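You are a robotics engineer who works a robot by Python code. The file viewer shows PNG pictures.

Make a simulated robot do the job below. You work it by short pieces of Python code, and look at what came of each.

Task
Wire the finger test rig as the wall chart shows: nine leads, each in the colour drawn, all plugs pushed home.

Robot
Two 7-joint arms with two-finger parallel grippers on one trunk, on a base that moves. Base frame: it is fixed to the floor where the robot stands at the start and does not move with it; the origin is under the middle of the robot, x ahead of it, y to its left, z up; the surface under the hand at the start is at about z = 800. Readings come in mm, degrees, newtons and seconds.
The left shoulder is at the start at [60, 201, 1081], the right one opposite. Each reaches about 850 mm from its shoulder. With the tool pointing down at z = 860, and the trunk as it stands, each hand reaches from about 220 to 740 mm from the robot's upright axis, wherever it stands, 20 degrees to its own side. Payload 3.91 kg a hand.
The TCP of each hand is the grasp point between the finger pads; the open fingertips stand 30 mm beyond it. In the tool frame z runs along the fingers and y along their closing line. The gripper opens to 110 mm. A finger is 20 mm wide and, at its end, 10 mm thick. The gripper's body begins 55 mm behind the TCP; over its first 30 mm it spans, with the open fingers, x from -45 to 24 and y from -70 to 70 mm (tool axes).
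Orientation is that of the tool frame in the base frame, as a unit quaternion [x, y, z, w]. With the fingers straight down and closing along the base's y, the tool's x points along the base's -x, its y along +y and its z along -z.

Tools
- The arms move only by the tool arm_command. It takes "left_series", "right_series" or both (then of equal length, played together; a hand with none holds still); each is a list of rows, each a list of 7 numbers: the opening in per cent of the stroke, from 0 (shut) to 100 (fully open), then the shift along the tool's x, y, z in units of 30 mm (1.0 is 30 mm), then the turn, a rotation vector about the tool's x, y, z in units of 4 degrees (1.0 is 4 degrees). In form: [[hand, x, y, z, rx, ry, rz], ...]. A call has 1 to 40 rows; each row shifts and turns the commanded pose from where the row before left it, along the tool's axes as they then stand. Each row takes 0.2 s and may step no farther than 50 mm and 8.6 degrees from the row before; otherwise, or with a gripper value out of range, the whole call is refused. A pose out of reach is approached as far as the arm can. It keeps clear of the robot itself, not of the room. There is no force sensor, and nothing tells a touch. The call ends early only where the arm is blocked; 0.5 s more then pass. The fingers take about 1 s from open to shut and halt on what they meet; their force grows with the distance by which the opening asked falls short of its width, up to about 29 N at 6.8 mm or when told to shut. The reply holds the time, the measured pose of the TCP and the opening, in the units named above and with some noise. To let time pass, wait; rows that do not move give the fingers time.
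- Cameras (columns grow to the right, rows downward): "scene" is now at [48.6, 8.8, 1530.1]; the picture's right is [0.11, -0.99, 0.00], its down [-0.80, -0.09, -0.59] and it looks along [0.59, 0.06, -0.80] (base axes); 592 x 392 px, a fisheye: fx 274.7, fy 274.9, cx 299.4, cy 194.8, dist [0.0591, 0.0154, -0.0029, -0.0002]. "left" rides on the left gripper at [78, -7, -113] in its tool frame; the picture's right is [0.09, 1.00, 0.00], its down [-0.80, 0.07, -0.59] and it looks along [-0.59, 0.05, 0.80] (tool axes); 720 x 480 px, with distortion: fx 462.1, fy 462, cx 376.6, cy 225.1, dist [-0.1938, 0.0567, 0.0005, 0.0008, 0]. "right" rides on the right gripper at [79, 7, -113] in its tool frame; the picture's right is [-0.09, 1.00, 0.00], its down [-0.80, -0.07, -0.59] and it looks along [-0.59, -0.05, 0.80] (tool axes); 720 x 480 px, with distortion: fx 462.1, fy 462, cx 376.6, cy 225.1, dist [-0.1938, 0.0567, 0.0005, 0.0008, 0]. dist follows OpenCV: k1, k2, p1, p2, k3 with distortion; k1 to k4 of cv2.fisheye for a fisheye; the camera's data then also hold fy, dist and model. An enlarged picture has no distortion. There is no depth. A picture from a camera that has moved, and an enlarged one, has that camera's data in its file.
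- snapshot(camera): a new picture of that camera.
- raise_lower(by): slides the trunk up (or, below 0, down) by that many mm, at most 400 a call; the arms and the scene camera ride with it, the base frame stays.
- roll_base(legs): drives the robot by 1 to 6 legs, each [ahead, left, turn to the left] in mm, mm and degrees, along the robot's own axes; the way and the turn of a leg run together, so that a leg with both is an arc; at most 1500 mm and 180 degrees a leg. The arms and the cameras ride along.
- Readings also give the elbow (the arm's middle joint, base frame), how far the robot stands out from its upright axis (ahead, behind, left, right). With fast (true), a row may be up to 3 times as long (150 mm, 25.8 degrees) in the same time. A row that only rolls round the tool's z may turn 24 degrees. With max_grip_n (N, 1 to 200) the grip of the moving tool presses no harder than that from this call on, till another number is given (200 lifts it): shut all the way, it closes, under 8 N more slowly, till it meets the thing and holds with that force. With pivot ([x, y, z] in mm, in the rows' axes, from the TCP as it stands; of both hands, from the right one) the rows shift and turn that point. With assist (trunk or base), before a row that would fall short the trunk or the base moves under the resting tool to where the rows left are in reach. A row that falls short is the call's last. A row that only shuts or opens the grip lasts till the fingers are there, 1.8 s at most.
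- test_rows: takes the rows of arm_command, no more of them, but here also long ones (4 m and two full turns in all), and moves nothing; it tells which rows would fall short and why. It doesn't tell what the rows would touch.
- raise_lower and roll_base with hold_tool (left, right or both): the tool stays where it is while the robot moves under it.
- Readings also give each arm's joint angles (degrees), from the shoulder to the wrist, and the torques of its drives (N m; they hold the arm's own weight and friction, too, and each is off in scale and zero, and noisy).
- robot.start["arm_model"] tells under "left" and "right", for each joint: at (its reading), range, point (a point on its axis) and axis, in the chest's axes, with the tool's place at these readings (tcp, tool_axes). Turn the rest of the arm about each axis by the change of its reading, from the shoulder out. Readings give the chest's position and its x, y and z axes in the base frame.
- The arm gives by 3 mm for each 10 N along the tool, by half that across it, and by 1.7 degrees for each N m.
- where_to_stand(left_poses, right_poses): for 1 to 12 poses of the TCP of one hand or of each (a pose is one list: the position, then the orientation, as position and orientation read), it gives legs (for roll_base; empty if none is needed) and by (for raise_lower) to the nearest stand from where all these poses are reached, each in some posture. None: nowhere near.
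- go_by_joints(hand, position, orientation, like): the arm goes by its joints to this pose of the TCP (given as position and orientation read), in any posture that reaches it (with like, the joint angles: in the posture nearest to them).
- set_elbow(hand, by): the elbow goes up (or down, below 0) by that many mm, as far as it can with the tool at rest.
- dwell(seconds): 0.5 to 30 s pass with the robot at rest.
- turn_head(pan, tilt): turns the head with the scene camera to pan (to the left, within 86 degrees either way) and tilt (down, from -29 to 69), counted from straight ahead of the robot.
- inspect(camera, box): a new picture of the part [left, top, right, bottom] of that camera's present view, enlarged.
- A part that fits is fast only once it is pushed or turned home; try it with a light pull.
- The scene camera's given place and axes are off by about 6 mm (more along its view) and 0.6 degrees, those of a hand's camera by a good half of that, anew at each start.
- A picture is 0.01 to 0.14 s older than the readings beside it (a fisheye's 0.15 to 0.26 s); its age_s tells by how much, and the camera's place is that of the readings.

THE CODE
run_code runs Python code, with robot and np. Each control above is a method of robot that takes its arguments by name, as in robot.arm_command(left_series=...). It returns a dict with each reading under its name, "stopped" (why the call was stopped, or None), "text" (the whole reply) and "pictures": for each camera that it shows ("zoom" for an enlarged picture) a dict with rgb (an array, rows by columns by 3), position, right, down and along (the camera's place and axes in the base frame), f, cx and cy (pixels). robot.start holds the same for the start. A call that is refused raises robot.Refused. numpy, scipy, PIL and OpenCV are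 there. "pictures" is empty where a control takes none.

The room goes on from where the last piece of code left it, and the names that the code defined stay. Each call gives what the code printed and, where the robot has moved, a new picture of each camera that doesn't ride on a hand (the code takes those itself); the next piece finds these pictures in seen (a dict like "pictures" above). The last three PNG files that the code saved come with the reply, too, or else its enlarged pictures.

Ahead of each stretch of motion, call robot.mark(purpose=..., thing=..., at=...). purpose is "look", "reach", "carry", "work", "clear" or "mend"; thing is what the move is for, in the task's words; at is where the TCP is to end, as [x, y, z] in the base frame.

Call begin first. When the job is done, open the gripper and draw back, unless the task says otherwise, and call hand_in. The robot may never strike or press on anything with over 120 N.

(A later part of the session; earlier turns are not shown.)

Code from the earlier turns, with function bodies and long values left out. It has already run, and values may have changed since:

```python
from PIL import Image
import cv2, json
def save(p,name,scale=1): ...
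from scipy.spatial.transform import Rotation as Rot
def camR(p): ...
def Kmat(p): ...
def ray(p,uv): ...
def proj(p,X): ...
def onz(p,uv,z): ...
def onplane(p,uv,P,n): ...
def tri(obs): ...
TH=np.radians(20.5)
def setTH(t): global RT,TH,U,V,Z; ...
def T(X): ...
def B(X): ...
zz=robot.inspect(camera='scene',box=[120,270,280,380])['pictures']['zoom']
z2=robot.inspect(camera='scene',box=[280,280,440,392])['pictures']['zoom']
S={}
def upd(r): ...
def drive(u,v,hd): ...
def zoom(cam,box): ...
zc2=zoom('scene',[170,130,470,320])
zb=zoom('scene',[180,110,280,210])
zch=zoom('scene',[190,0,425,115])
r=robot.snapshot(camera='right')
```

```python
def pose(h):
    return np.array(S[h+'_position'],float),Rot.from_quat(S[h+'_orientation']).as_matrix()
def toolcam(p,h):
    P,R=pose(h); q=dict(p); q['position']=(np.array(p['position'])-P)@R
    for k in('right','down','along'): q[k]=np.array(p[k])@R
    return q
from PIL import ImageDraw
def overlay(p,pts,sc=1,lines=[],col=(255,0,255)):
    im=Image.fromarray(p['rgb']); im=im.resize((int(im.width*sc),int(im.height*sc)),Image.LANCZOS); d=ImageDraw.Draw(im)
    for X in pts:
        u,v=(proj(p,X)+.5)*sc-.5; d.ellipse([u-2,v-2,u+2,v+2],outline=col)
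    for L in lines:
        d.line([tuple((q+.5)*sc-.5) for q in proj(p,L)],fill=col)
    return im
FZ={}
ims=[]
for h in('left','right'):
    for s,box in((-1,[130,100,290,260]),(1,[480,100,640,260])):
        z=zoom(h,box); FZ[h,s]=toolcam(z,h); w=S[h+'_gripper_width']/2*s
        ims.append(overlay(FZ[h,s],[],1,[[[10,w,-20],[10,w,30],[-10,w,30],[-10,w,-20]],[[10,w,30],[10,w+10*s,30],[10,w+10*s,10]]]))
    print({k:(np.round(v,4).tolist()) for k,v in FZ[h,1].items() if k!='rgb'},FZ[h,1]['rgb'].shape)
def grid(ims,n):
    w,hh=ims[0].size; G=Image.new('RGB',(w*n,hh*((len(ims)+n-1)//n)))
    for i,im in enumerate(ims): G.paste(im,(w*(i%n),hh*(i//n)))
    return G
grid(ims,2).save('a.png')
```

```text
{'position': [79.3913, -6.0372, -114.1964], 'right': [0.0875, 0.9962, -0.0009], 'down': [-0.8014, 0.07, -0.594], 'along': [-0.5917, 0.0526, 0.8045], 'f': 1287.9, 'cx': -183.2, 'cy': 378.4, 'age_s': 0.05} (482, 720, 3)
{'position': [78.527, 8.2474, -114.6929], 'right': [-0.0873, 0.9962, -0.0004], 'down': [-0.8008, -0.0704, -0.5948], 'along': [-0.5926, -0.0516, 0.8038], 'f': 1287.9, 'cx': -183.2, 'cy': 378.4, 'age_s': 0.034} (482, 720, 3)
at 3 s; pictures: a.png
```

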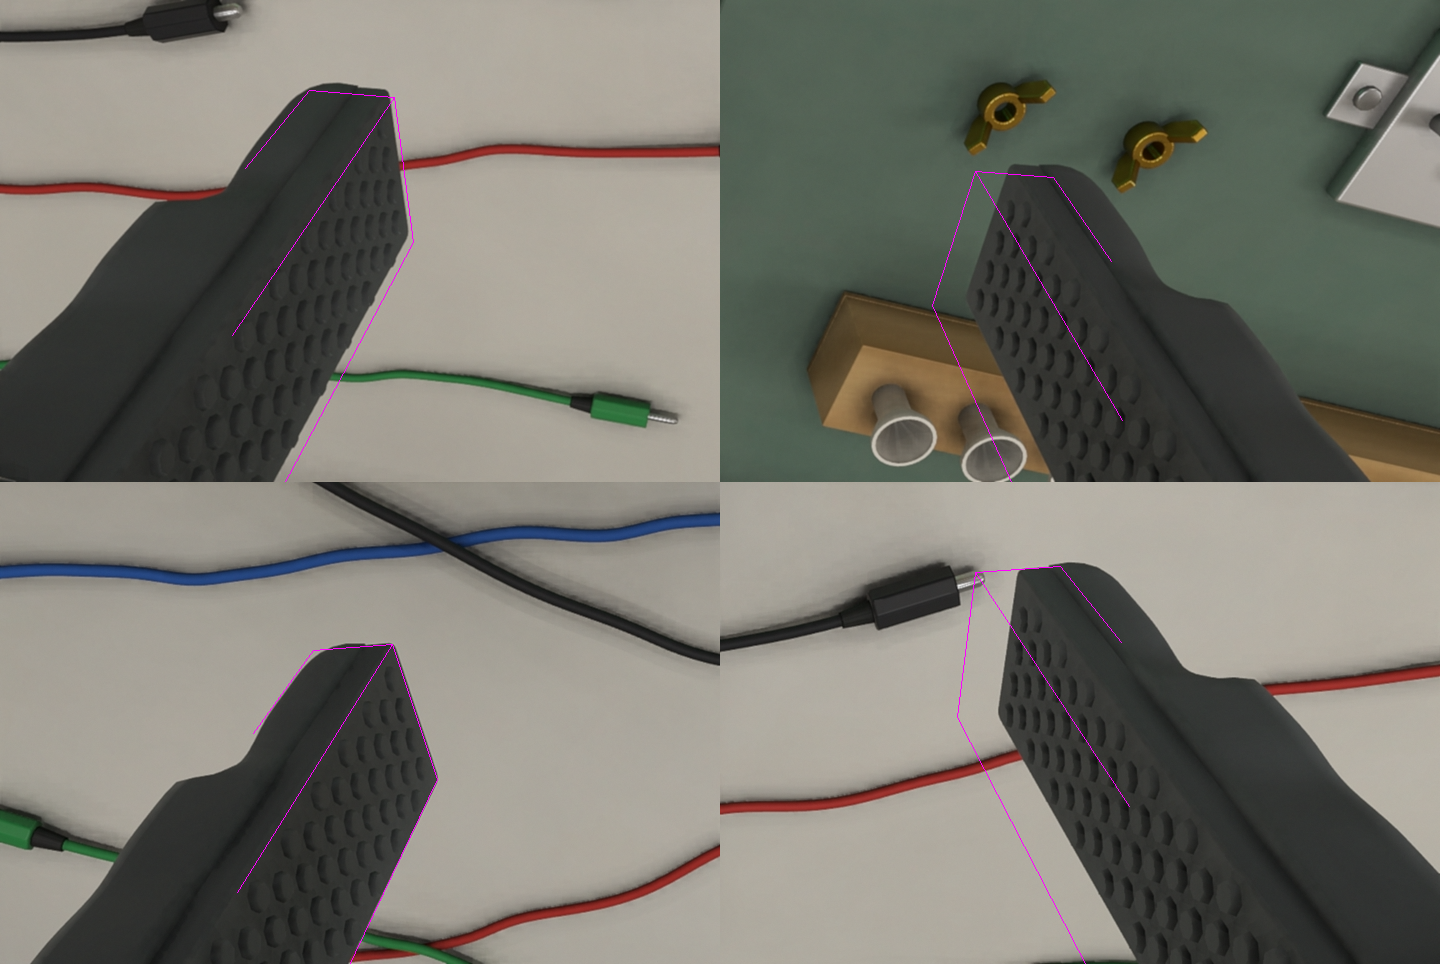

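```python
print({k:S[k] for k in S if 'position' in k or 'orientation' in k})
PL0=robot.snapshot(camera='left')['pictures']['left']; PR0=robot.snapshot(camera='right')['pictures']['right']
print(PL0['position'],PR0['position'])
grid([Image.fromarray(PL0['rgb']),Image.fromarray(PR0['rgb'])],2).save('a.png')
def zoomat(cam,p,X,w=120):
    u,v=proj(p,X); H,W=p['rgb'].shape[:2]; hh=w*H/W
    u=np.clip(u,w/2,W-w/2-1); v=np.clip(v,hh/2,H-hh/2-1)
    return zoom(cam,[u-w/2,v-hh/2,u+w/2,v+hh/2])
pts2={'g1L':(185,468),'g1R':(805,486),'r1L':(103,601),'r1R':(737,431),'kL':(362,599),'kR':(1051,609),'b1L':(162,664),'b1R':(862,569),'y1L':(343,661),'r2L':(246,727),'r2R':(1016,725),'b2L':(116,764),'b2R':(908,765),'y2L':(297,802),'g2L':(167,845)}
PP={k:onz(zc2,np.array(uv)/2,808) for k,uv in pts2.items()}
for k in PP: print(k,T(PP[k]),proj(PL0,PP[k]),proj(PR0,PP[k]))
zs_=[zoomat('right',PR0,PP['kL']),zoomat('left',PL0,PP['r1L']),zoomat('left',PL0,PP['g1L']),zoomat('right',PR0,PP['g1R'])]
grid([Image.fromarray(z['rgb']) for z in zs_],2).save('b.png'); print([z['f'] for z in zs_])
```

```text
{'left_position': [275.8, 413.7, 1168.9], 'left_orientation': [-0.268, 0.963, -0.001, -0.001], 'right_position': [471.6, 121.7, 1073.2], 'right_orientation': [-0.268, 0.963, -0.002, -0.001], 'chest position': [116.6, -1.6, 1079.7]}
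[ 211.1  367.8 1283.3] [ 400.2   88.7 1188.1]
g1L [713.8 262.6 808. ] [291.4 238.4] [625.9 265.8]
g1R [ 697.4 -343.1  808. ] [-160.1  126.9] [ 89.2 211.7]
r1L [564.7 303.3 808. ] [348.2 146.8] [715.6 157.4]
r1R [ 766.4 -287.7  808. ] [-87.7 182. ] [148.3 264.3]
kL [568.8  74.2 808. ] [151.7 104.9] [504.6 132.4]
kR [ 564.4 -533.4  808. ] [-1084.6  -247.5] [-126.2   84.8]
b1L [504.7 237.2 808. ] [301.4  83.8] [686.7  92. ]
b1R [ 604.  -376.5  808. ] [-279.8   31.1] [ 37.4 132.1]
y1L [508.9  84.5 808. ] [162.5  56. ] [532.4  70.4]
r2L [450.2 156.6 808. ] [234.2  15.7] [630.7  16.2]
r2R [ 457.5 -467.   808. ] [-1417.7  -592.6] [-134.8  -44.1]
b2L [419.  253.9 808. ] [335.1   8.1] [744.2   0.3]
b2R [ 423.8 -370.8  808. ] [-807.4 -409.5] [-24.4 -77.6]
y2L [390.7 107.  808. ] [193.2 -55.5] [596.9 -71.9]
g2L [358.1 199.8 808. ] [294.  -69.3] [723.7 -96.4]
[2574.2, 2705.1, 2697.6, 2175.0]
at 3 s; pictures: a.png, b.png
```

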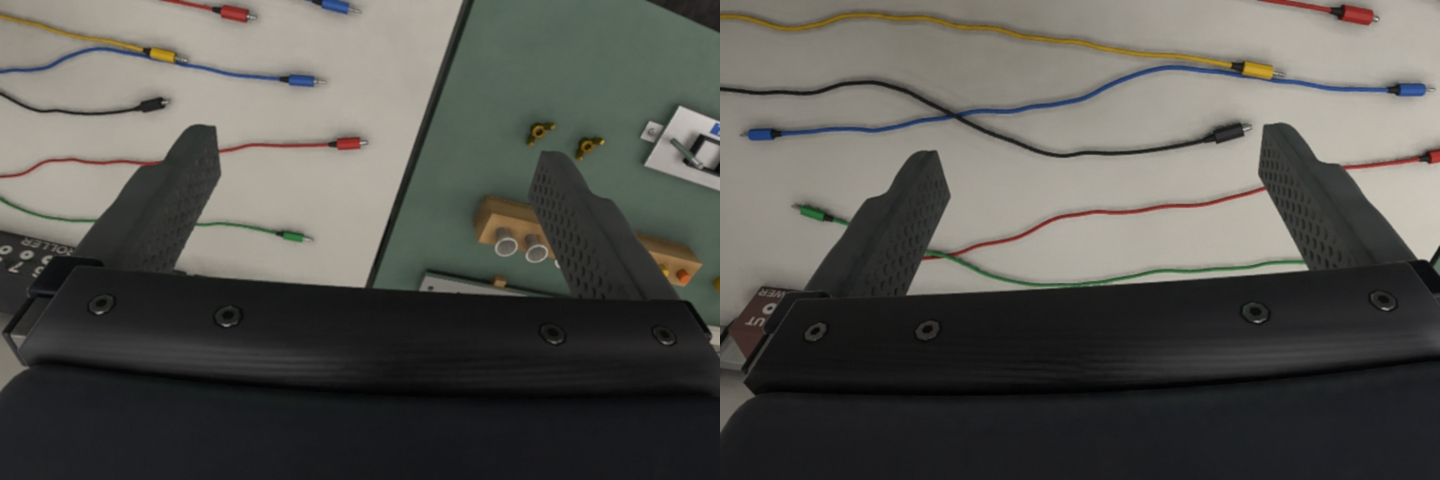

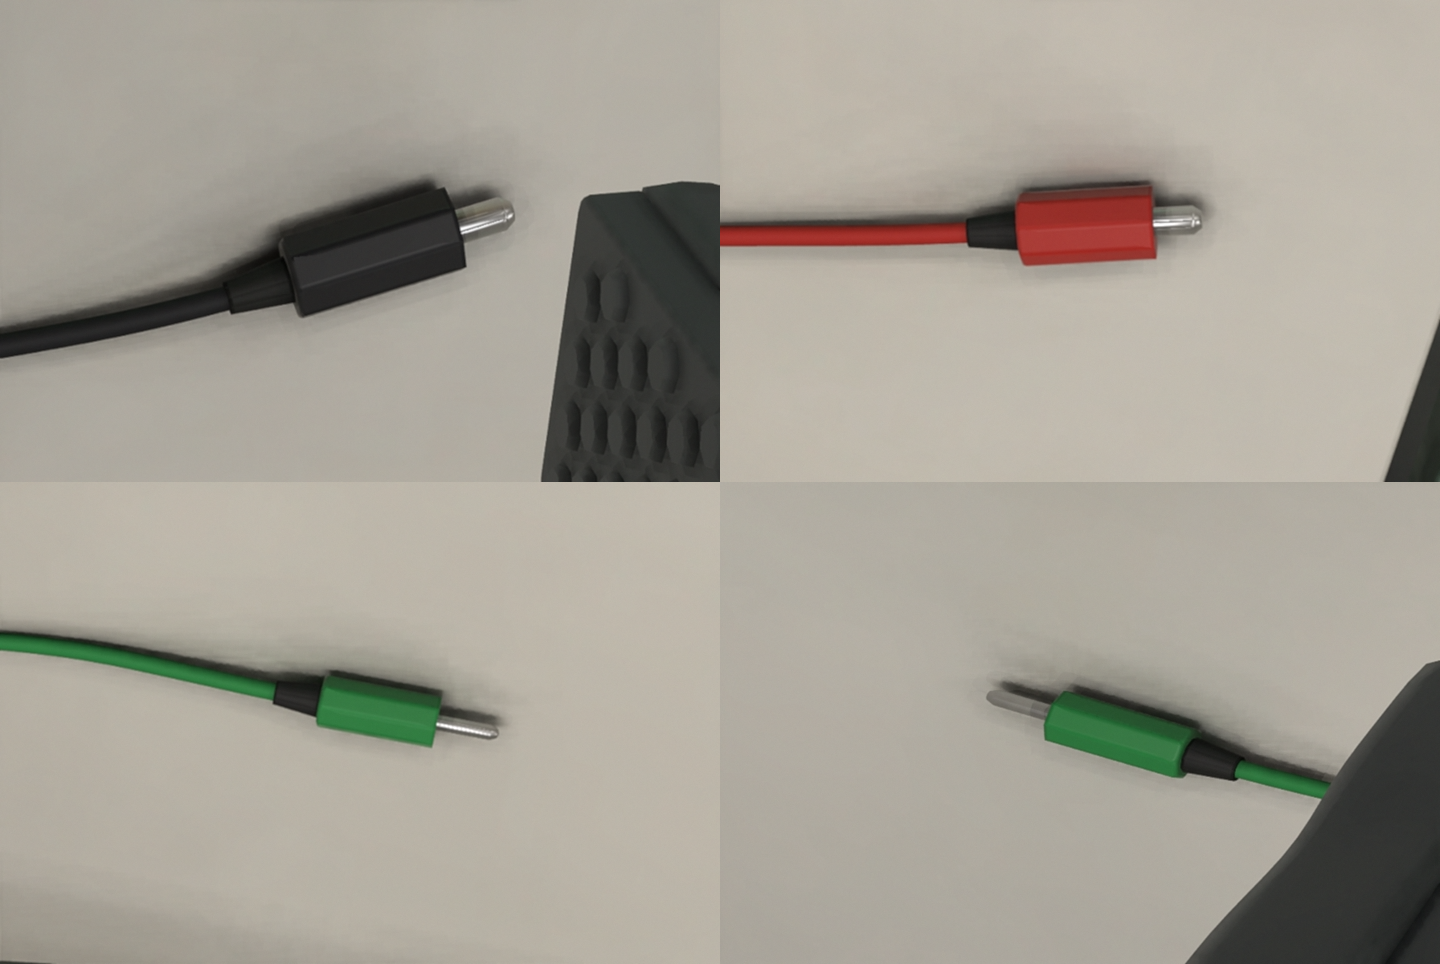

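```python
from scipy.optimize import least_squares
from scipy.ndimage import map_coordinates, gaussian_filter
from scipy.spatial import ConvexHull
def colness(rgb,c):
    a=rgb.astype(float); R,G,Bc=a[...,0],a[...,1],a[...,2]
    if c=='g': return np.clip((G-R)/35,0,1)
    if c=='r': return np.clip((R-G-12)/55,0,1)
    if c=='b': return np.clip((Bc-R+5)/55,0,1)
    if c=='y': return np.clip((R-Bc-25)/70,0,1)
    if c=='k': return np.clip((110-a.mean(-1))/60,0,1)
DIM={'thin':[28.,14.,15.,4.],'thick':[29.,16.,11.,6.]}
def kind(c): return 'thick' if c in 'rk' else 'thin'
def plugR(yaw,pitch=0,roll=0):  # columns: pin direction, left, up (base frame); yaw in table frame, degrees
    return RT@Rot.from_euler('ZYX',[yaw,-pitch,roll],degrees=True).as_matrix()
def prism(C,R,L,W):
    a=np.radians(22.5+45*np.arange(8)); r=W/2/np.cos(np.radians(22.5)); ring=np.c_[np.zeros(8),r*np.cos(a),r*np.sin(a)]
    return np.r_[ring+[L/2,0,0],ring-[L/2,0,0]]@R.T+C
def edge_search(img,P,N,rng):
    s=np.arange(-rng,rng+.01,.5); Q=P[:,None]+N[:,None]*s[None,:,None]
    v=map_coordinates(img,[Q[...,1],Q[...,0]],order=1,mode='nearest'); out=[];ok=[]
    for i in range(len(P)):
        j=np.where((v[i,:-1]>=.5)&(v[i,1:]<.5))[0]
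        if len(j)==0: out.append(P[i]);ok.append(False);continue
        j=j[np.argmin(abs(s[j]))]; t=s[j]+.5*(v[i,j]-.5)/(v[i,j]-v[i,j+1])
        q=P[i]+N[i]*t; out.append(q); ok.append(2<q[0]<img.shape[1]-3 and 2<q[1]<img.shape[0]-3)
    return np.array(out),np.array(ok)
def plug_edges(p,img,C,R,L,W,rng,excl=None):
    uv=proj(p,prism(C,R,L,W)); hv=ConvexHull(uv).vertices; cen=uv.mean(0); P=[];N=[];E=[]
    sc=p['f']/np.linalg.norm(C-p['position'])
    a0,a1=proj(p,[C-R[:,0]*L/2,C-R[:,0]*(L/2+40)]); b0,b1=proj(p,[C+R[:,0]*L/2,C+R[:,0]*(L/2+12)])
    def dseg(q,a,b):
        t=np.clip((q-a)@(b-a)/((b-a)@(b-a)),0,1); return np.linalg.norm(q-a-t*(b-a))
    for i,j in zip(hv,np.roll(hv,-1)):
        d=uv[j]-uv[i]; l=np.linalg.norm(d); n=np.array([d[1],-d[0]])/l
        if n@(uv[i]-cen)<0:n=-n
        k=int(l/(0.8*sc))
        for t in (np.arange(k)+.5)/max(k,1):
            q=uv[i]+t*d
            if min(t,1-t)*l<0.7*sc: continue
            if dseg(q,a0,a1)<5.2*sc and (i>=8 and j>=8): continue
            if excl is not None and excl(q): continue
            P.append(q);N.append(n);E.append((i,j))
    P=np.array(P);N=np.array(N);E=np.array(E); Q,ok=edge_search(img,P,N,rng*sc)
    return Q[ok],N[ok],E[ok],sc
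def edge_res(p,X,Q,N,E):
    uv=proj(p,X); d=uv[E[:,1]]-uv[E[:,0]]; n=np.c_[d[:,1],-d[:,0]]; n/=np.linalg.norm(n,axis=1)[:,None]; n*=np.sign((n*N).sum(1))[:,None]
    return ((Q-uv[E[:,0]])*n).sum(1)
def blob(p,c,C):
    # centre and axis of the plug-sized blob nearest to the projection of C
    sc=p['f']/np.linalg.norm(C-p['position']); m=(gaussian_filter(colness(p['rgb'],c),1)>.5).astype(np.uint8)
    k=int(9.5*sc)|1; m=cv2.morphologyEx(m,cv2.MORPH_OPEN,cv2.getStructuringElement(cv2.MORPH_ELLIPSE,(k,k)))
    n,lab,st,ce=cv2.connectedComponentsWithStats(m); u=proj(p,C)
    cand=[i for i in range(1,n) if st[i,4]<1200*sc*sc]
    i=min(cand,key=lambda i:np.linalg.norm(ce[i]-u)); return ce[i]
def fit_plug(p,c,C,yaw,free_dims=False,free_z=False,useblob=True):
    L,W=DIM[kind(c)][:2]; img=gaussian_filter(colness(p['rgb'],c),.8); C=np.array(C,float)
    if useblob: C=onz(p,blob(p,c,C),C[2])
    x=np.r_[C,yaw,L,W]; fr=[0,1,3]+([2] if free_z else [])+([4,5] if free_dims else [])
    for rng in(5,3,2,1.2,1.0):
        Q,N,E,sc=plug_edges(p,img,x[:3],plugR(x[3]),x[4],x[5],rng)
        def f(y):
            z=x.copy();z[fr]=y; return edge_res(p,prism(z[:3],plugR(z[3]),z[4],z[5]),Q,N,E)/sc
        s=least_squares(f,x[fr],loss='cauchy',f_scale=max(.15,rng/6)); x[fr]=s.x
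    return dict(C=x[:3],yaw=x[3],L=x[4],W=x[5],rms=float(np.median(abs(s.fun))),n=len(Q),uv=proj(p,x[:3]))
def plug_lines(C,R,c,L=None,W=None):
    d=DIM[kind(c)]; L=L or d[0]; W=W or d[1]; X=prism(C,R,L,W)
    return [X[[0,1,2,3,4,5,6,7,0]],X[[8,9,10,11,12,13,14,15,8]]]+[X[[i,i+8]] for i in range(4)]+[np.array([C+R[:,0]*L/2,C+R[:,0]*(L/2+d[2])])]
ims=[]
for z,k,yw in zip(zs_,['kL','r1L','g1L','g1R'],[112,100,90,-112]):
    f=fit_plug(z,k[0],PP[k],yw,free_dims=True); print(k,T(f['C']),{a:np.round(f[a],2) for a in('yaw','L','W','rms','n')})
    ims.append(overlay(z,[],1,plug_lines(f['C'],plugR(f['yaw']),k[0],f['L'],f['W'])))
grid(ims,2).save('a.png')
```

```text
kL [568.2  77.4 808. ] {'yaw': np.float64(115.29), 'L': np.float64(25.88), 'W': np.float64(14.07), 'rms': np.float64(0.03), 'n': np.int64(74)}
r1L [559.8 305.4 808. ] {'yaw': np.float64(109.24), 'L': np.float64(19.96), 'W': np.float64(12.43), 'rms': np.float64(0.01), 'n': np.int64(54)}
numpy/_core/fromnumeric.py:3860: RuntimeWarning: Mean of empty slice.
  return _methods._mean(a, axis=axis, dtype=dtype,
numpy/_core/_methods.py:144: RuntimeWarning: invalid value encountered in scalar divide
  ret = ret.dtype.type(ret / rcount)
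g1L [709.6 278.1 808. ] {'yaw': np.float64(91.93), 'L': np.float64(-0.77), 'W': np.float64(11.1), 'rms': np.float64(nan), 'n': np.int64(0)}
g1R [ 699.1 -339.1  808. ] {'yaw': np.float64(-106.81), 'L': np.float64(24.77), 'W': np.float64(11.12), 'rms': np.float64(0.02), 'n': np.int64(91)}
at 3 s; pictures: a.png
```

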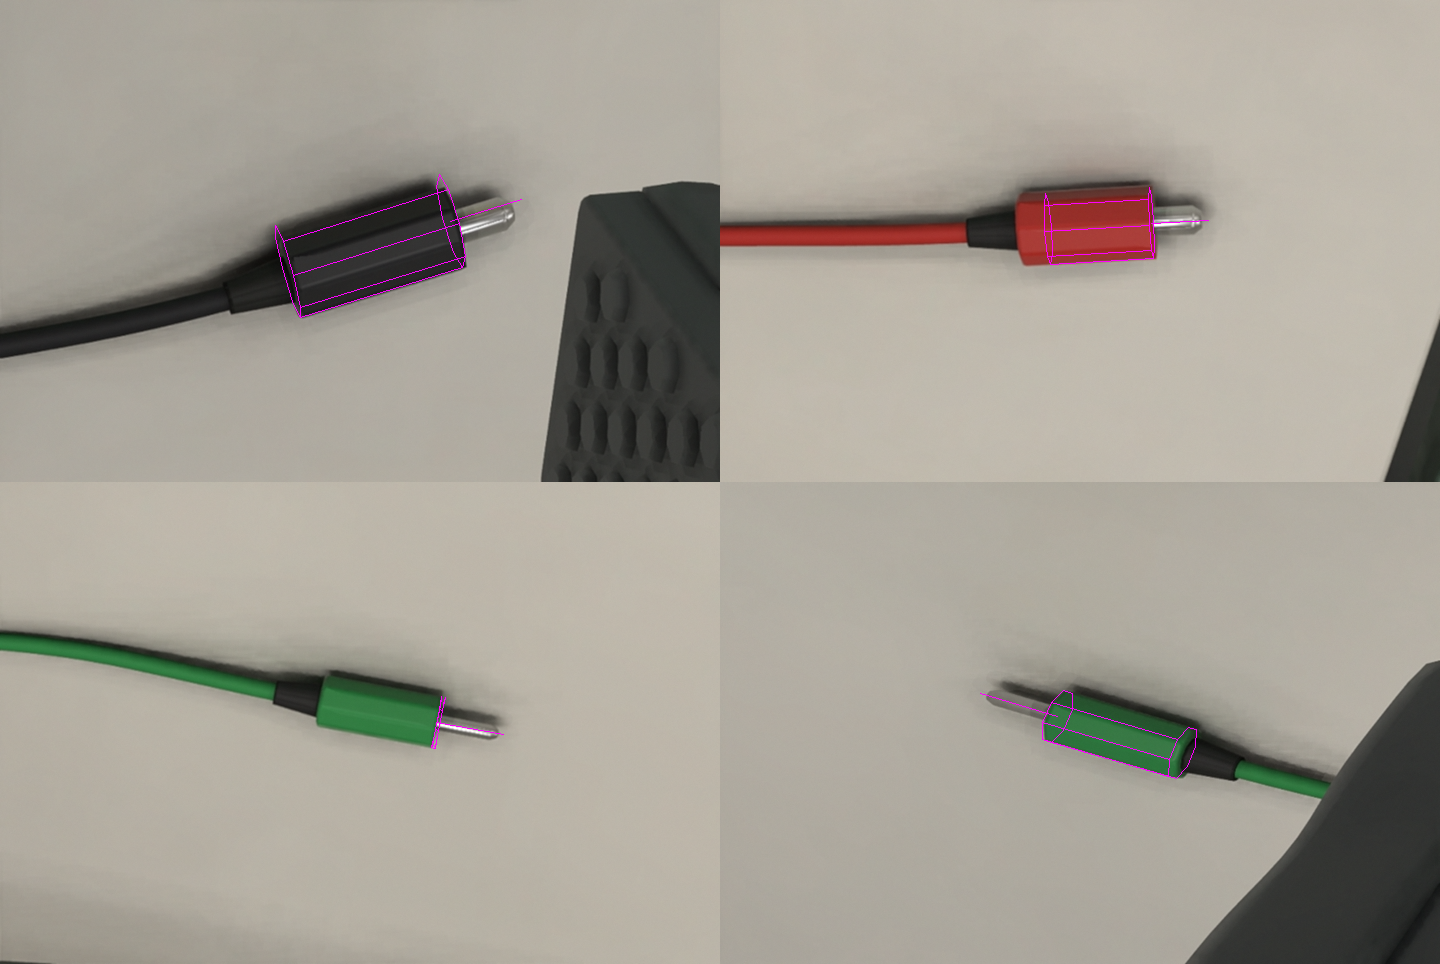

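```python
import inspect as _i
DIM={'thin':[25.,11.1,14.,3.6],'thick':[25.5,12.5,9.5,5.5]}
def plug_edges(p,img,C,R,L,W,rng,excl=None):
    uv=proj(p,prism(C,R,L,W)); hv=ConvexHull(uv).vertices; cen=uv.mean(0); P=[];N=[];E=[]
    sc=p['f']/((C-p['position'])@p['along'])
    a0,a1=proj(p,[C-R[:,0]*L/2,C-R[:,0]*(L/2+40)])
    def dseg(q,a,b):
        t=np.clip((q-a)@(b-a)/((b-a)@(b-a)),0,1); return np.linalg.norm(q-a-t*(b-a))
    for i,j in zip(hv,np.roll(hv,-1)):
        d=uv[j]-uv[i]; l=np.linalg.norm(d); n=np.array([d[1],-d[0]])/l
        if n@(uv[i]-cen)<0:n=-n
        k=int(l/(0.5*sc))
        for t in (np.arange(k)+.5)/max(k,1):
            q=uv[i]+t*d
            if min(t,1-t)*l<0.4*sc: continue
            if dseg(q,a0,a1)<4.0*sc and (i>=8 and j>=8): continue
            if excl is not None and excl(q): continue
            P.append(q);N.append(n);E.append((i,j))
    P=np.array(P);N=np.array(N);E=np.array(E); Q,ok=edge_search(img,P,N,rng*sc)
    return Q[ok],N[ok],E[ok],sc
def blob(p,c,C):
    sc=p['f']/((C-p['position'])@p['along']); m=(gaussian_filter(colness(p['rgb'],c),1)>.5).astype(np.uint8)
    k=int(7.5*sc)|1; m=cv2.morphologyEx(m,cv2.MORPH_OPEN,cv2.getStructuringElement(cv2.MORPH_ELLIPSE,(k,k)))
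    n,lab,st,ce=cv2.connectedComponentsWithStats(m); u=proj(p,C)
    cand=[i for i in range(1,n) if st[i,4]<900*sc*sc]
    i=min(cand,key=lambda i:np.linalg.norm(ce[i]-u)); return ce[i]
YAW0={'kL':115,'r1L':109,'g1L':92,'g1R':-107,'b1L':98,'b1R':-86,'y1L':88,'r2L':90}
OBS=[]  # (camera, picture, name, uv)
def obs_plug(cam,p,k,show=None,**kw):
    z=zoomat(cam,p,PP[k],kw.pop('w',120)); f=fit_plug(z,k[0],PP[k],YAW0[k],**kw)
    print(cam,k,T(f['C']),{a:round(float(f[a]),2) for a in('yaw','L','W','rms','n')})
    if show is not None: show.append(overlay(z,[],1,plug_lines(f['C'],plugR(f['yaw']),k[0],f['L'],f['W'])))
    OBS.append((cam,z,k,f['uv'])); return f
ims=[]
for k in('r1L','g1L','b1L','y1L','r2L'): obs_plug('left',PL0,k,ims,free_dims=True)
for k in('g1R','b1R','y1L','b1L'): obs_plug('right',PR0,k,ims,free_dims=True)
grid([i.resize((480,321)) for i in ims],3).save('a.png')
for i in range(2):
    r=upd(robot.dwell(seconds=0.5)); print(r['left_position'],r['right_position'],r['right_orientation'],r['right_joint angles'])
    print([ (lambda p:(p['position'].tolist(),p['along'].tolist()))(robot.snapshot(camera=h)['pictures'][h]) for h in('left','right')])
```

```text
left r1L [560.8 302.9 808. ] {'yaw': 109.25, 'L': 25.44, 'W': 12.32, 'rms': 0.02, 'n': 117.0}
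left g1L [710.1 264.7 808. ] {'yaw': 91.94, 'L': 25.99, 'W': 11.03, 'rms': 0.01, 'n': 118.0}
left b1L [501.5 236.6 808. ] {'yaw': 100.13, 'L': 25.3, 'W': 10.58, 'rms': 0.01, 'n': 115.0}
left y1L [507.7  84.9 808. ] {'yaw': 88.37, 'L': 23.88, 'W': 10.28, 'rms': 0.01, 'n': 115.0}
left r2L [448.2 156.  808. ] {'yaw': 91.07, 'L': 23.92, 'W': 12.17, 'rms': 0.01, 'n': 120.0}
right g1R [ 699.2 -338.8  808. ] {'yaw': -106.79, 'L': 25.32, 'W': 11.12, 'rms': 0.01, 'n': 131.0}
right b1R [ 606.3 -372.3  808. ] {'yaw': -85.37, 'L': 25.31, 'W': 10.72, 'rms': 0.02, 'n': 130.0}
right y1L [508.1  89.  808. ] {'yaw': 88.12, 'L': 24.39, 'W': 10.41, 'rms': 0.01, 'n': 111.0}
right b1L [502.3 240.1 808. ] {'yaw': 99.81, 'L': 25.28, 'W': 10.57, 'rms': 0.03, 'n': 127.0}
[275.8, 413.7, 1168.9] [471.5, 121.7, 1073.2] [-0.268, 0.963, -0.001, -0.001] [-29.2, 17.7, 2.0, 107.0, -19.2, 67.3, 40.6]
[([211.1, 367.8, 1283.3], [0.4783, 0.3488, -0.806]), ([400.2, 88.7, 1188.1], [0.5334, 0.2585, -0.8054])]
[275.8, 413.7, 1168.9] [471.6, 121.7, 1073.2] [-0.268, 0.963, -0.001, -0.001] [-29.2, 17.7, 2.0, 107.0, -19.2, 67.3, 40.6]
[([211.1, 367.8, 1283.3], [0.4783, 0.3488, -0.8059]), ([400.2, 88.7, 1188.1], [0.5334, 0.2585, -0.8054])]
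at 4 s; pictures: scene, a.png
```

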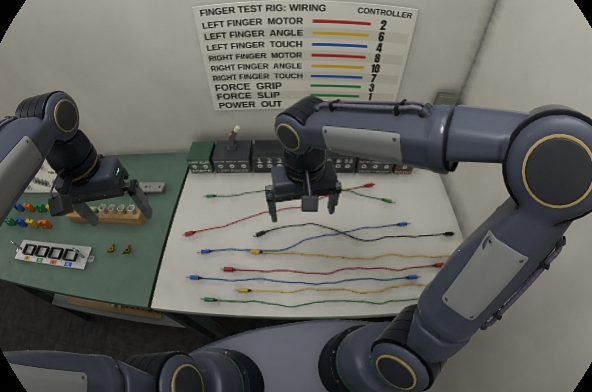

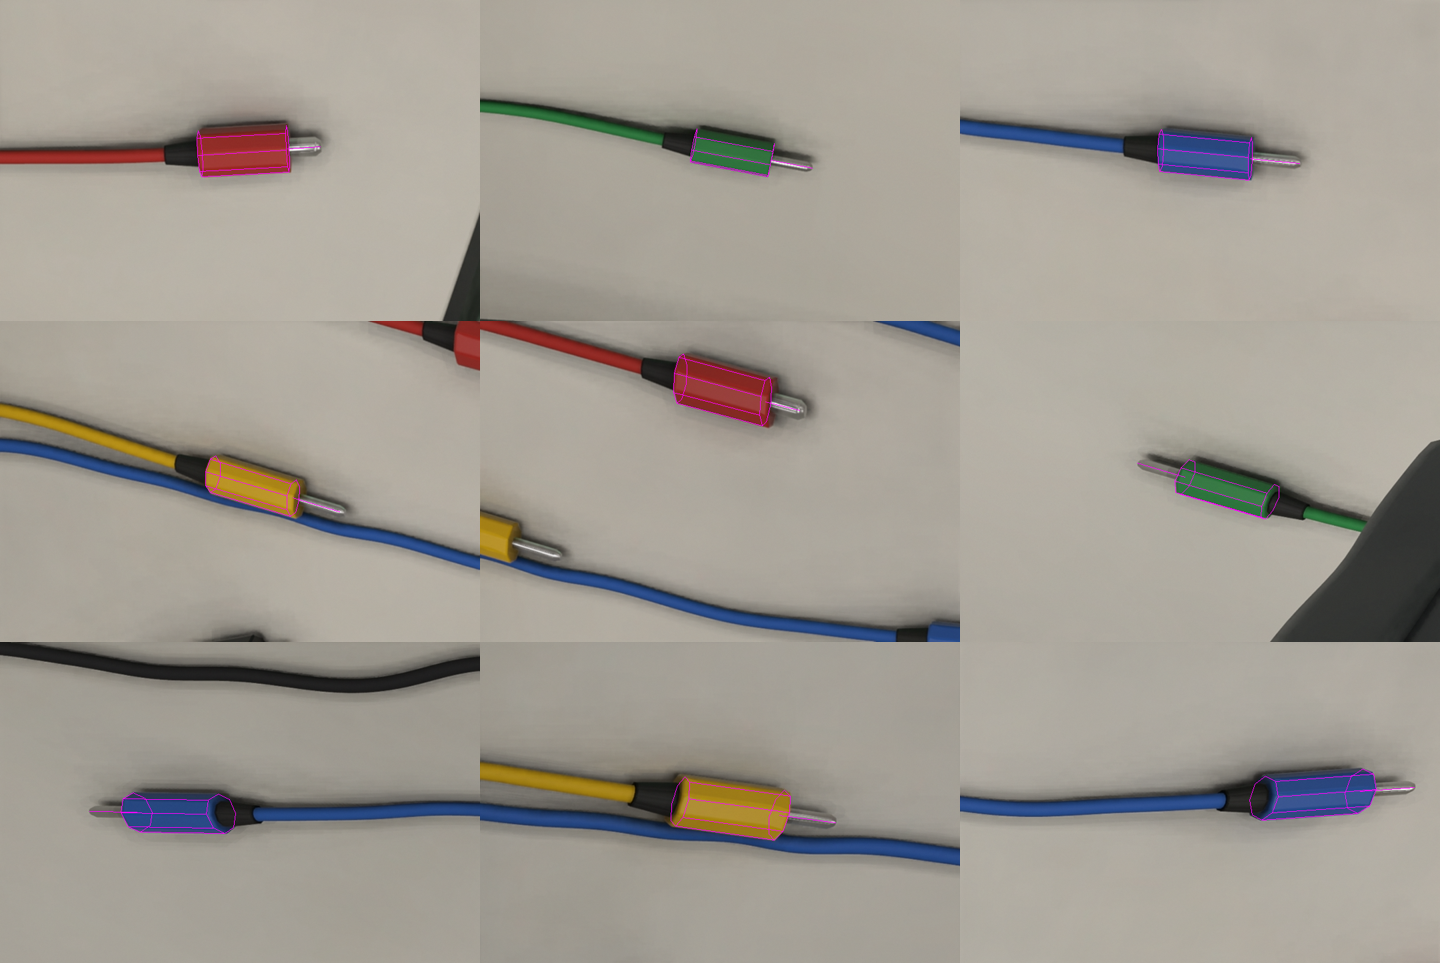

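```python
from scipy.spatial.transform import Slerp
from scipy.interpolate import PchipInterpolator
HANDS=('left','right'); TILT=27.
def toolR(yaw,tilt=None,roll=0):
    t=np.radians(TILT if tilt is None else tilt); Pm=plugR(yaw,0,roll); f,l,up=Pm.T
    z=f*np.sin(t)-up*np.cos(t); x=-f*np.cos(t)-up*np.sin(t); return np.array([x,np.cross(z,x),z]).T
def orth(M):
    u,_,vt=np.linalg.svd(M); return u@vt
MOUNT={}
for h,p,off in(('left',PL0,[78,-7,-113]),('right',PR0,[79,7,-113])):
    MOUNT[h]=(np.array(off,float),orth(pose(h)[1].T@camR(p)))
def tool_from_cam(h,p):
    R=orth(camR(p))@MOUNT[h][1].T; return np.array(p['position'])-R@MOUNT[h][0],R
CMD={}
for h,p in(('left',PL0),('right',PR0)):
    P,R=tool_from_cam(h,p); CMD[h]=[P+30*R[:,2],R,110.]   # fingertip centre, rotation, opening
def chaikin(P,rad):
    # polyline with rounded corners, densely sampled; returns points and waypoint parameter
    P=[np.array(p,float) for p in P]; out=[P[0]];par=[0.]
    for i in range(1,len(P)-1):
        a,b,c=P[i-1],P[i],P[i+1]; la,lc=np.linalg.norm(b-a),np.linalg.norm(c-b)
        fa=min(.5,rad/max(la,1e-6)); fc=min(.5,rad/max(lc,1e-6)); A=b+(a-b)*fa; C=b+(c-b)*fc
        for t in np.linspace(0,1,15):
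            out.append((1-t)**2*A+2*t*(1-t)*b+t*t*C); par.append((1-t)**2*(i-fa)+2*t*(1-t)*i+t*t*(i+fc))
    out.append(P[-1]);par.append(len(P)-1.)
    par=np.array(par)+np.arange(len(par))*1e-9
    return np.array(out),par
def plan(h,W,vel,rvel,rad):
    W=[CMD[h]]+[[np.array(w[0],float),w[1],w[2]] for w in W]
    pts,par=chaikin([w[0] for w in W],rad); n=len(W)-1
    s=np.linspace(0,n,200*n+1); G=np.array([np.interp(s,par,pts[:,i]) for i in range(3)]).T
    Rs=Slerp(np.arange(n+1),Rot.from_matrix([w[1] for w in W]))(s); O=np.interp(s,np.arange(n+1),[w[2] for w in W])
    tcp=G-30*Rs.as_matrix()[:,:,2]
    c=np.maximum.reduce([np.linalg.norm(np.diff(tcp,axis=0),axis=1)/vel,np.degrees((Rs[:-1].inv()*Rs[1:]).magnitude())/rvel,abs(np.diff(O))/25])+1e-7
    return dict(G=G,R=Rs,O=O,c=np.r_[0,np.cumsum(c)])
def profile(N):
    w=np.ones(N)
    if N>=5: w[[0,-1]]=.35; w[[1,-2]]=.75
    elif N>=3: w[[0,-1]]=.6
    return np.cumsum(w)/w.sum(),w.sum()
def make_rows(L=None,R=None,vel=42,rvel=7.8,rad=60,nmin=1):
    Wd={h:w for h,w in(('left',L),('right',R)) if w}; pl_={h:plan(h,w,vel,rvel,rad) for h,w in Wd.items()}
    cost=max(p['c'][-1] for p in pl_.values()); N=nmin
    while profile(N)[1]<cost: N+=1
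    fr=profile(N)[0]; rows={};new={}
    for h,p in pl_.items():
        G0,R0,_=CMD[h]; P0=G0-30*R0[:,2]; rr=[]
        for f in fr:
            x=np.interp(f*p['c'][-1],p['c'],np.arange(len(p['c']))); i=min(int(x),len(p['c'])-2); t=x-i
            G=p['G'][i]*(1-t)+p['G'][i+1]*t; Rm=(p['R'][i]*Rot.from_rotvec((p['R'][i].inv()*p['R'][i+1]).as_rotvec()*t)).as_matrix(); o=p['O'][i]*(1-t)+p['O'][i+1]*t
            P=G-30*Rm[:,2]
            rr.append([float(np.clip(o/1.1,0,100))]+((P-P0)@R0/30).tolist()+(np.degrees(Rot.from_matrix(R0.T@Rm).as_rotvec())/4).tolist()); P0,R0=P,Rm
        rows[h+'_series']=rr; new[h]=[G,Rm,float(Wd[h][-1][2])]
    return rows,new
def report(hs=HANDS):
    for h in hs:
        P,R=pose(h); G=P+30*R[:,2]
        print(h,'G',T(G),'err',T(G-CMD[h][0]),'rot',np.degrees(Rot.from_matrix(R@CMD[h][1].T).as_rotvec())@RT,'w',S[h+'_gripper_width'],'elbow',T(S[h+'_elbow']).round(),'j',np.round(S[h+'_joint angles']).astype(int).tolist())
def move(L=None,R=None,test=True,quiet=False,extra={},**kw):
    rows,new=make_rows(L,R,**kw)
    if test:
        t=robot.test_rows(**rows)['text']
        if 'every row is in reach' not in t: print('NOT MOVED:',t); raise RuntimeError('reach')
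    r=upd(robot.arm_command(**rows,**extra)); CMD.update(new)
    if r['stopped']: print('STOPPED',r['stopped'],r['text']); raise RuntimeError('stopped')
    if not quiet: print('rows',len(list(rows.values())[0]),'t',r['t']); report(list(new))
    return r
def snap(h): return robot.snapshot(camera=h)['pictures'][h]
PP['g1L']=B([710.5,264,806]);PP['g1R']=B([699,-340,806])
RL,RR=toolR(92),toolR(-107)
gl,gr=PP['g1L']-130*RL[:,2],PP['g1R']-130*RR[:,2]
rows,new=make_rows([(gl,RL,26)],[(gr,RR,26)]); print(len(rows['left_series']),robot.test_rows(**rows)['text'],T(gl),T(gr))
```

```text
18 every row is in reach [712.6 205.  921.8] [ 716.3 -283.6  921.8]
at 4 s; pictures: scene
```

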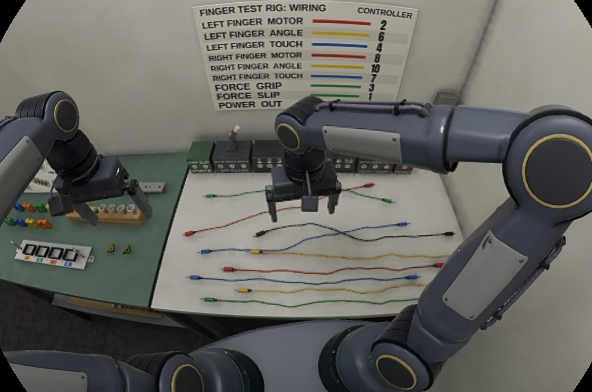

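```python
robot.mark(purpose='reach',thing='both plugs of the green lead',at=(PP['g1L']-30*RL[:,2]).tolist())
move([(gl,RL,26)],[(gr,RR,26)])
PL1,PR1=snap('left'),snap('right')
def camrep(h,p):
    P,R=tool_from_cam(h,p); print(h,'cam-derived err',T(P+30*R[:,2]-CMD[h][0]),np.round(np.degrees(Rot.from_matrix(R@CMD[h][1].T).as_rotvec())@RT,2).tolist())
camrep('left',PL1);camrep('right',PR1)
def up(p): return Image.fromarray(p['rgb'] if isinstance(p,dict) else np.array(p)).rotate(180)
grid([up(PL1),up(PR1)],2).save('a.png')
```

```text
rows 18 t 9.7
left G [712.3 204.1 921.1] err [-0.3 -1.  -0.7] rot [ 0.2 -0.1 -0. ] w 26.0 elbow [ 426.  161. 1243.] j [-21, 68, -8, 50, -39, 78, 112]
right G [ 715.7 -285.5  922.1] err [-0.5 -2.   0.2] rot [ 0.3 -0.3  0.3] w 26.1 elbow [ 468. -186. 1285.] j [-13, 55, -32, 67, -20, 71, 119]
left cam-derived err [0.3 0.6 1.3] [0.16, 0.01, 0.08]
right cam-derived err [ 0.4 -1.  -0.3] [0.29, -0.42, 0.13]
at 10 s; pictures: scene, a.png
```

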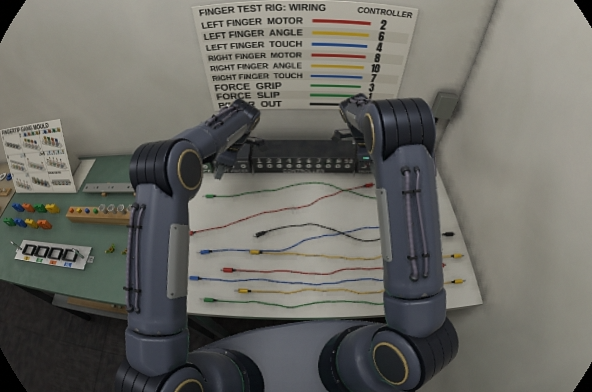

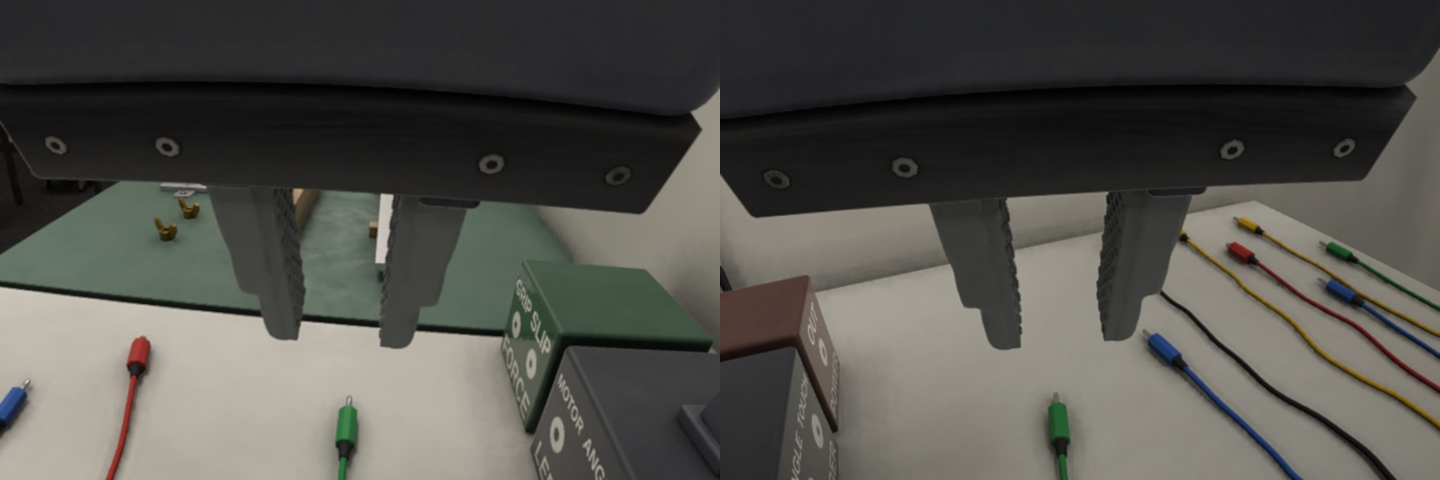

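```python
PP.update({k:B([u,v,806]) for k,(u,v) in dict(y1R=(486,-538),y2R=(401,-519),g2R=(360,-425)).items()})
for k in PP: PP[k][2]=806
YAW0.update(r1R=-72,kR=-88,y1R=-90,r2R=-88,b2L=90,b2R=-90,y2L=90,y2R=-90,g2L=90,g2R=-90)
ims=[]
for k in('g1L','r1L'): obs_plug('left',PL1,k,ims,free_dims=True)
for k in('g1R','b1R','r2R','b2R','y2R','g2R'): obs_plug('right',PR1,k,ims,free_dims=True)
grid([up(i).resize((480,321)) for i in ims],3).save('a.png')
PS1=snap('scene'); ims=[]
for k in('g1L','b1L','y1L','r2L','b2L','y2L','g2L','r1R','y2R','y1R'):
    try: obs_plug('scene',PS1,k,ims,free_dims=True,w=70)
    except Exception as e: print(k,e)
grid([i.resize((360,360)) for i in ims],4).save('b.png')
```

```text
left g1L [713. 263. 806.] {'yaw': 92.1, 'L': 24.15, 'W': 11.25, 'rms': 0.01, 'n': 100.0}
left r1L [560.3 301.8 806. ] {'yaw': 109.32, 'L': 25.96, 'W': 12.49, 'rms': 0.05, 'n': 98.0}
right g1R [ 703.7 -338.3  806. ] {'yaw': -106.85, 'L': 25.15, 'W': 11.17, 'rms': 0.03, 'n': 101.0}
right b1R [ 610.6 -372.3  806. ] {'yaw': -85.82, 'L': 25.34, 'W': 11.03, 'rms': 0.01, 'n': 105.0}
right r2R [ 459.5 -467.3  806. ] {'yaw': -89.97, 'L': 26.69, 'W': 11.15, 'rms': 0.04, 'n': 104.0}
right b2R [ 429.1 -368.   806. ] {'yaw': -90.31, 'L': 24.8, 'W': 10.31, 'rms': 0.02, 'n': 118.0}
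right y2R [ 405.5 -518.4  806. ] {'yaw': -89.1, 'L': 22.67, 'W': 9.49, 'rms': 0.04, 'n': 90.0}
right g2R [ 364.4 -423.2  806. ] {'yaw': -90.49, 'L': 24.43, 'W': 9.91, 'rms': 0.02, 'n': 112.0}
scene g1L [715.  264.3 806. ] {'yaw': 91.33, 'L': 25.23, 'W': 11.19, 'rms': 0.03, 'n': 118.0}
scene b1L [504.8 237.4 806. ] {'yaw': 99.5, 'L': 25.42, 'W': 10.78, 'rms': 0.02, 'n': 118.0}
scene y1L [510.1  85.8 806. ] {'yaw': 87.64, 'L': 25.39, 'W': 10.01, 'rms': 0.03, 'n': 111.0}
scene r2L [451.3 158.4 806. ] {'yaw': 90.46, 'L': 25.26, 'W': 11.87, 'rms': 0.01, 'n': 118.0}
scene b2L [420. 255. 806.] {'yaw': 90.38, 'L': 25.37, 'W': 10.76, 'rms': 0.02, 'n': 118.0}
scene y2L [391.3 107.6 806. ] {'yaw': 90.95, 'L': 25.13, 'W': 10.32, 'rms': 0.01, 'n': 114.0}
scene g2L [359.  200.7 806. ] {'yaw': 90.13, 'L': 25.03, 'W': 10.74, 'rms': 0.02, 'n': 117.0}
scene r1R [ 768.2 -287.5  806. ] {'yaw': -78.15, 'L': 24.75, 'W': 11.46, 'rms': 0.06, 'n': 110.0}
scene y2R [ 403.1 -517.8  806. ] {'yaw': -88.9, 'L': 25.22, 'W': 10.28, 'rms': 0.03, 'n': 121.0}
scene y1R [ 487.1 -539.2  806. ] {'yaw': -91.96, 'L': 25.39, 'W': 10.19, 'rms': 0.02, 'n': 120.0}
at 10 s; pictures: a.png, b.png
```

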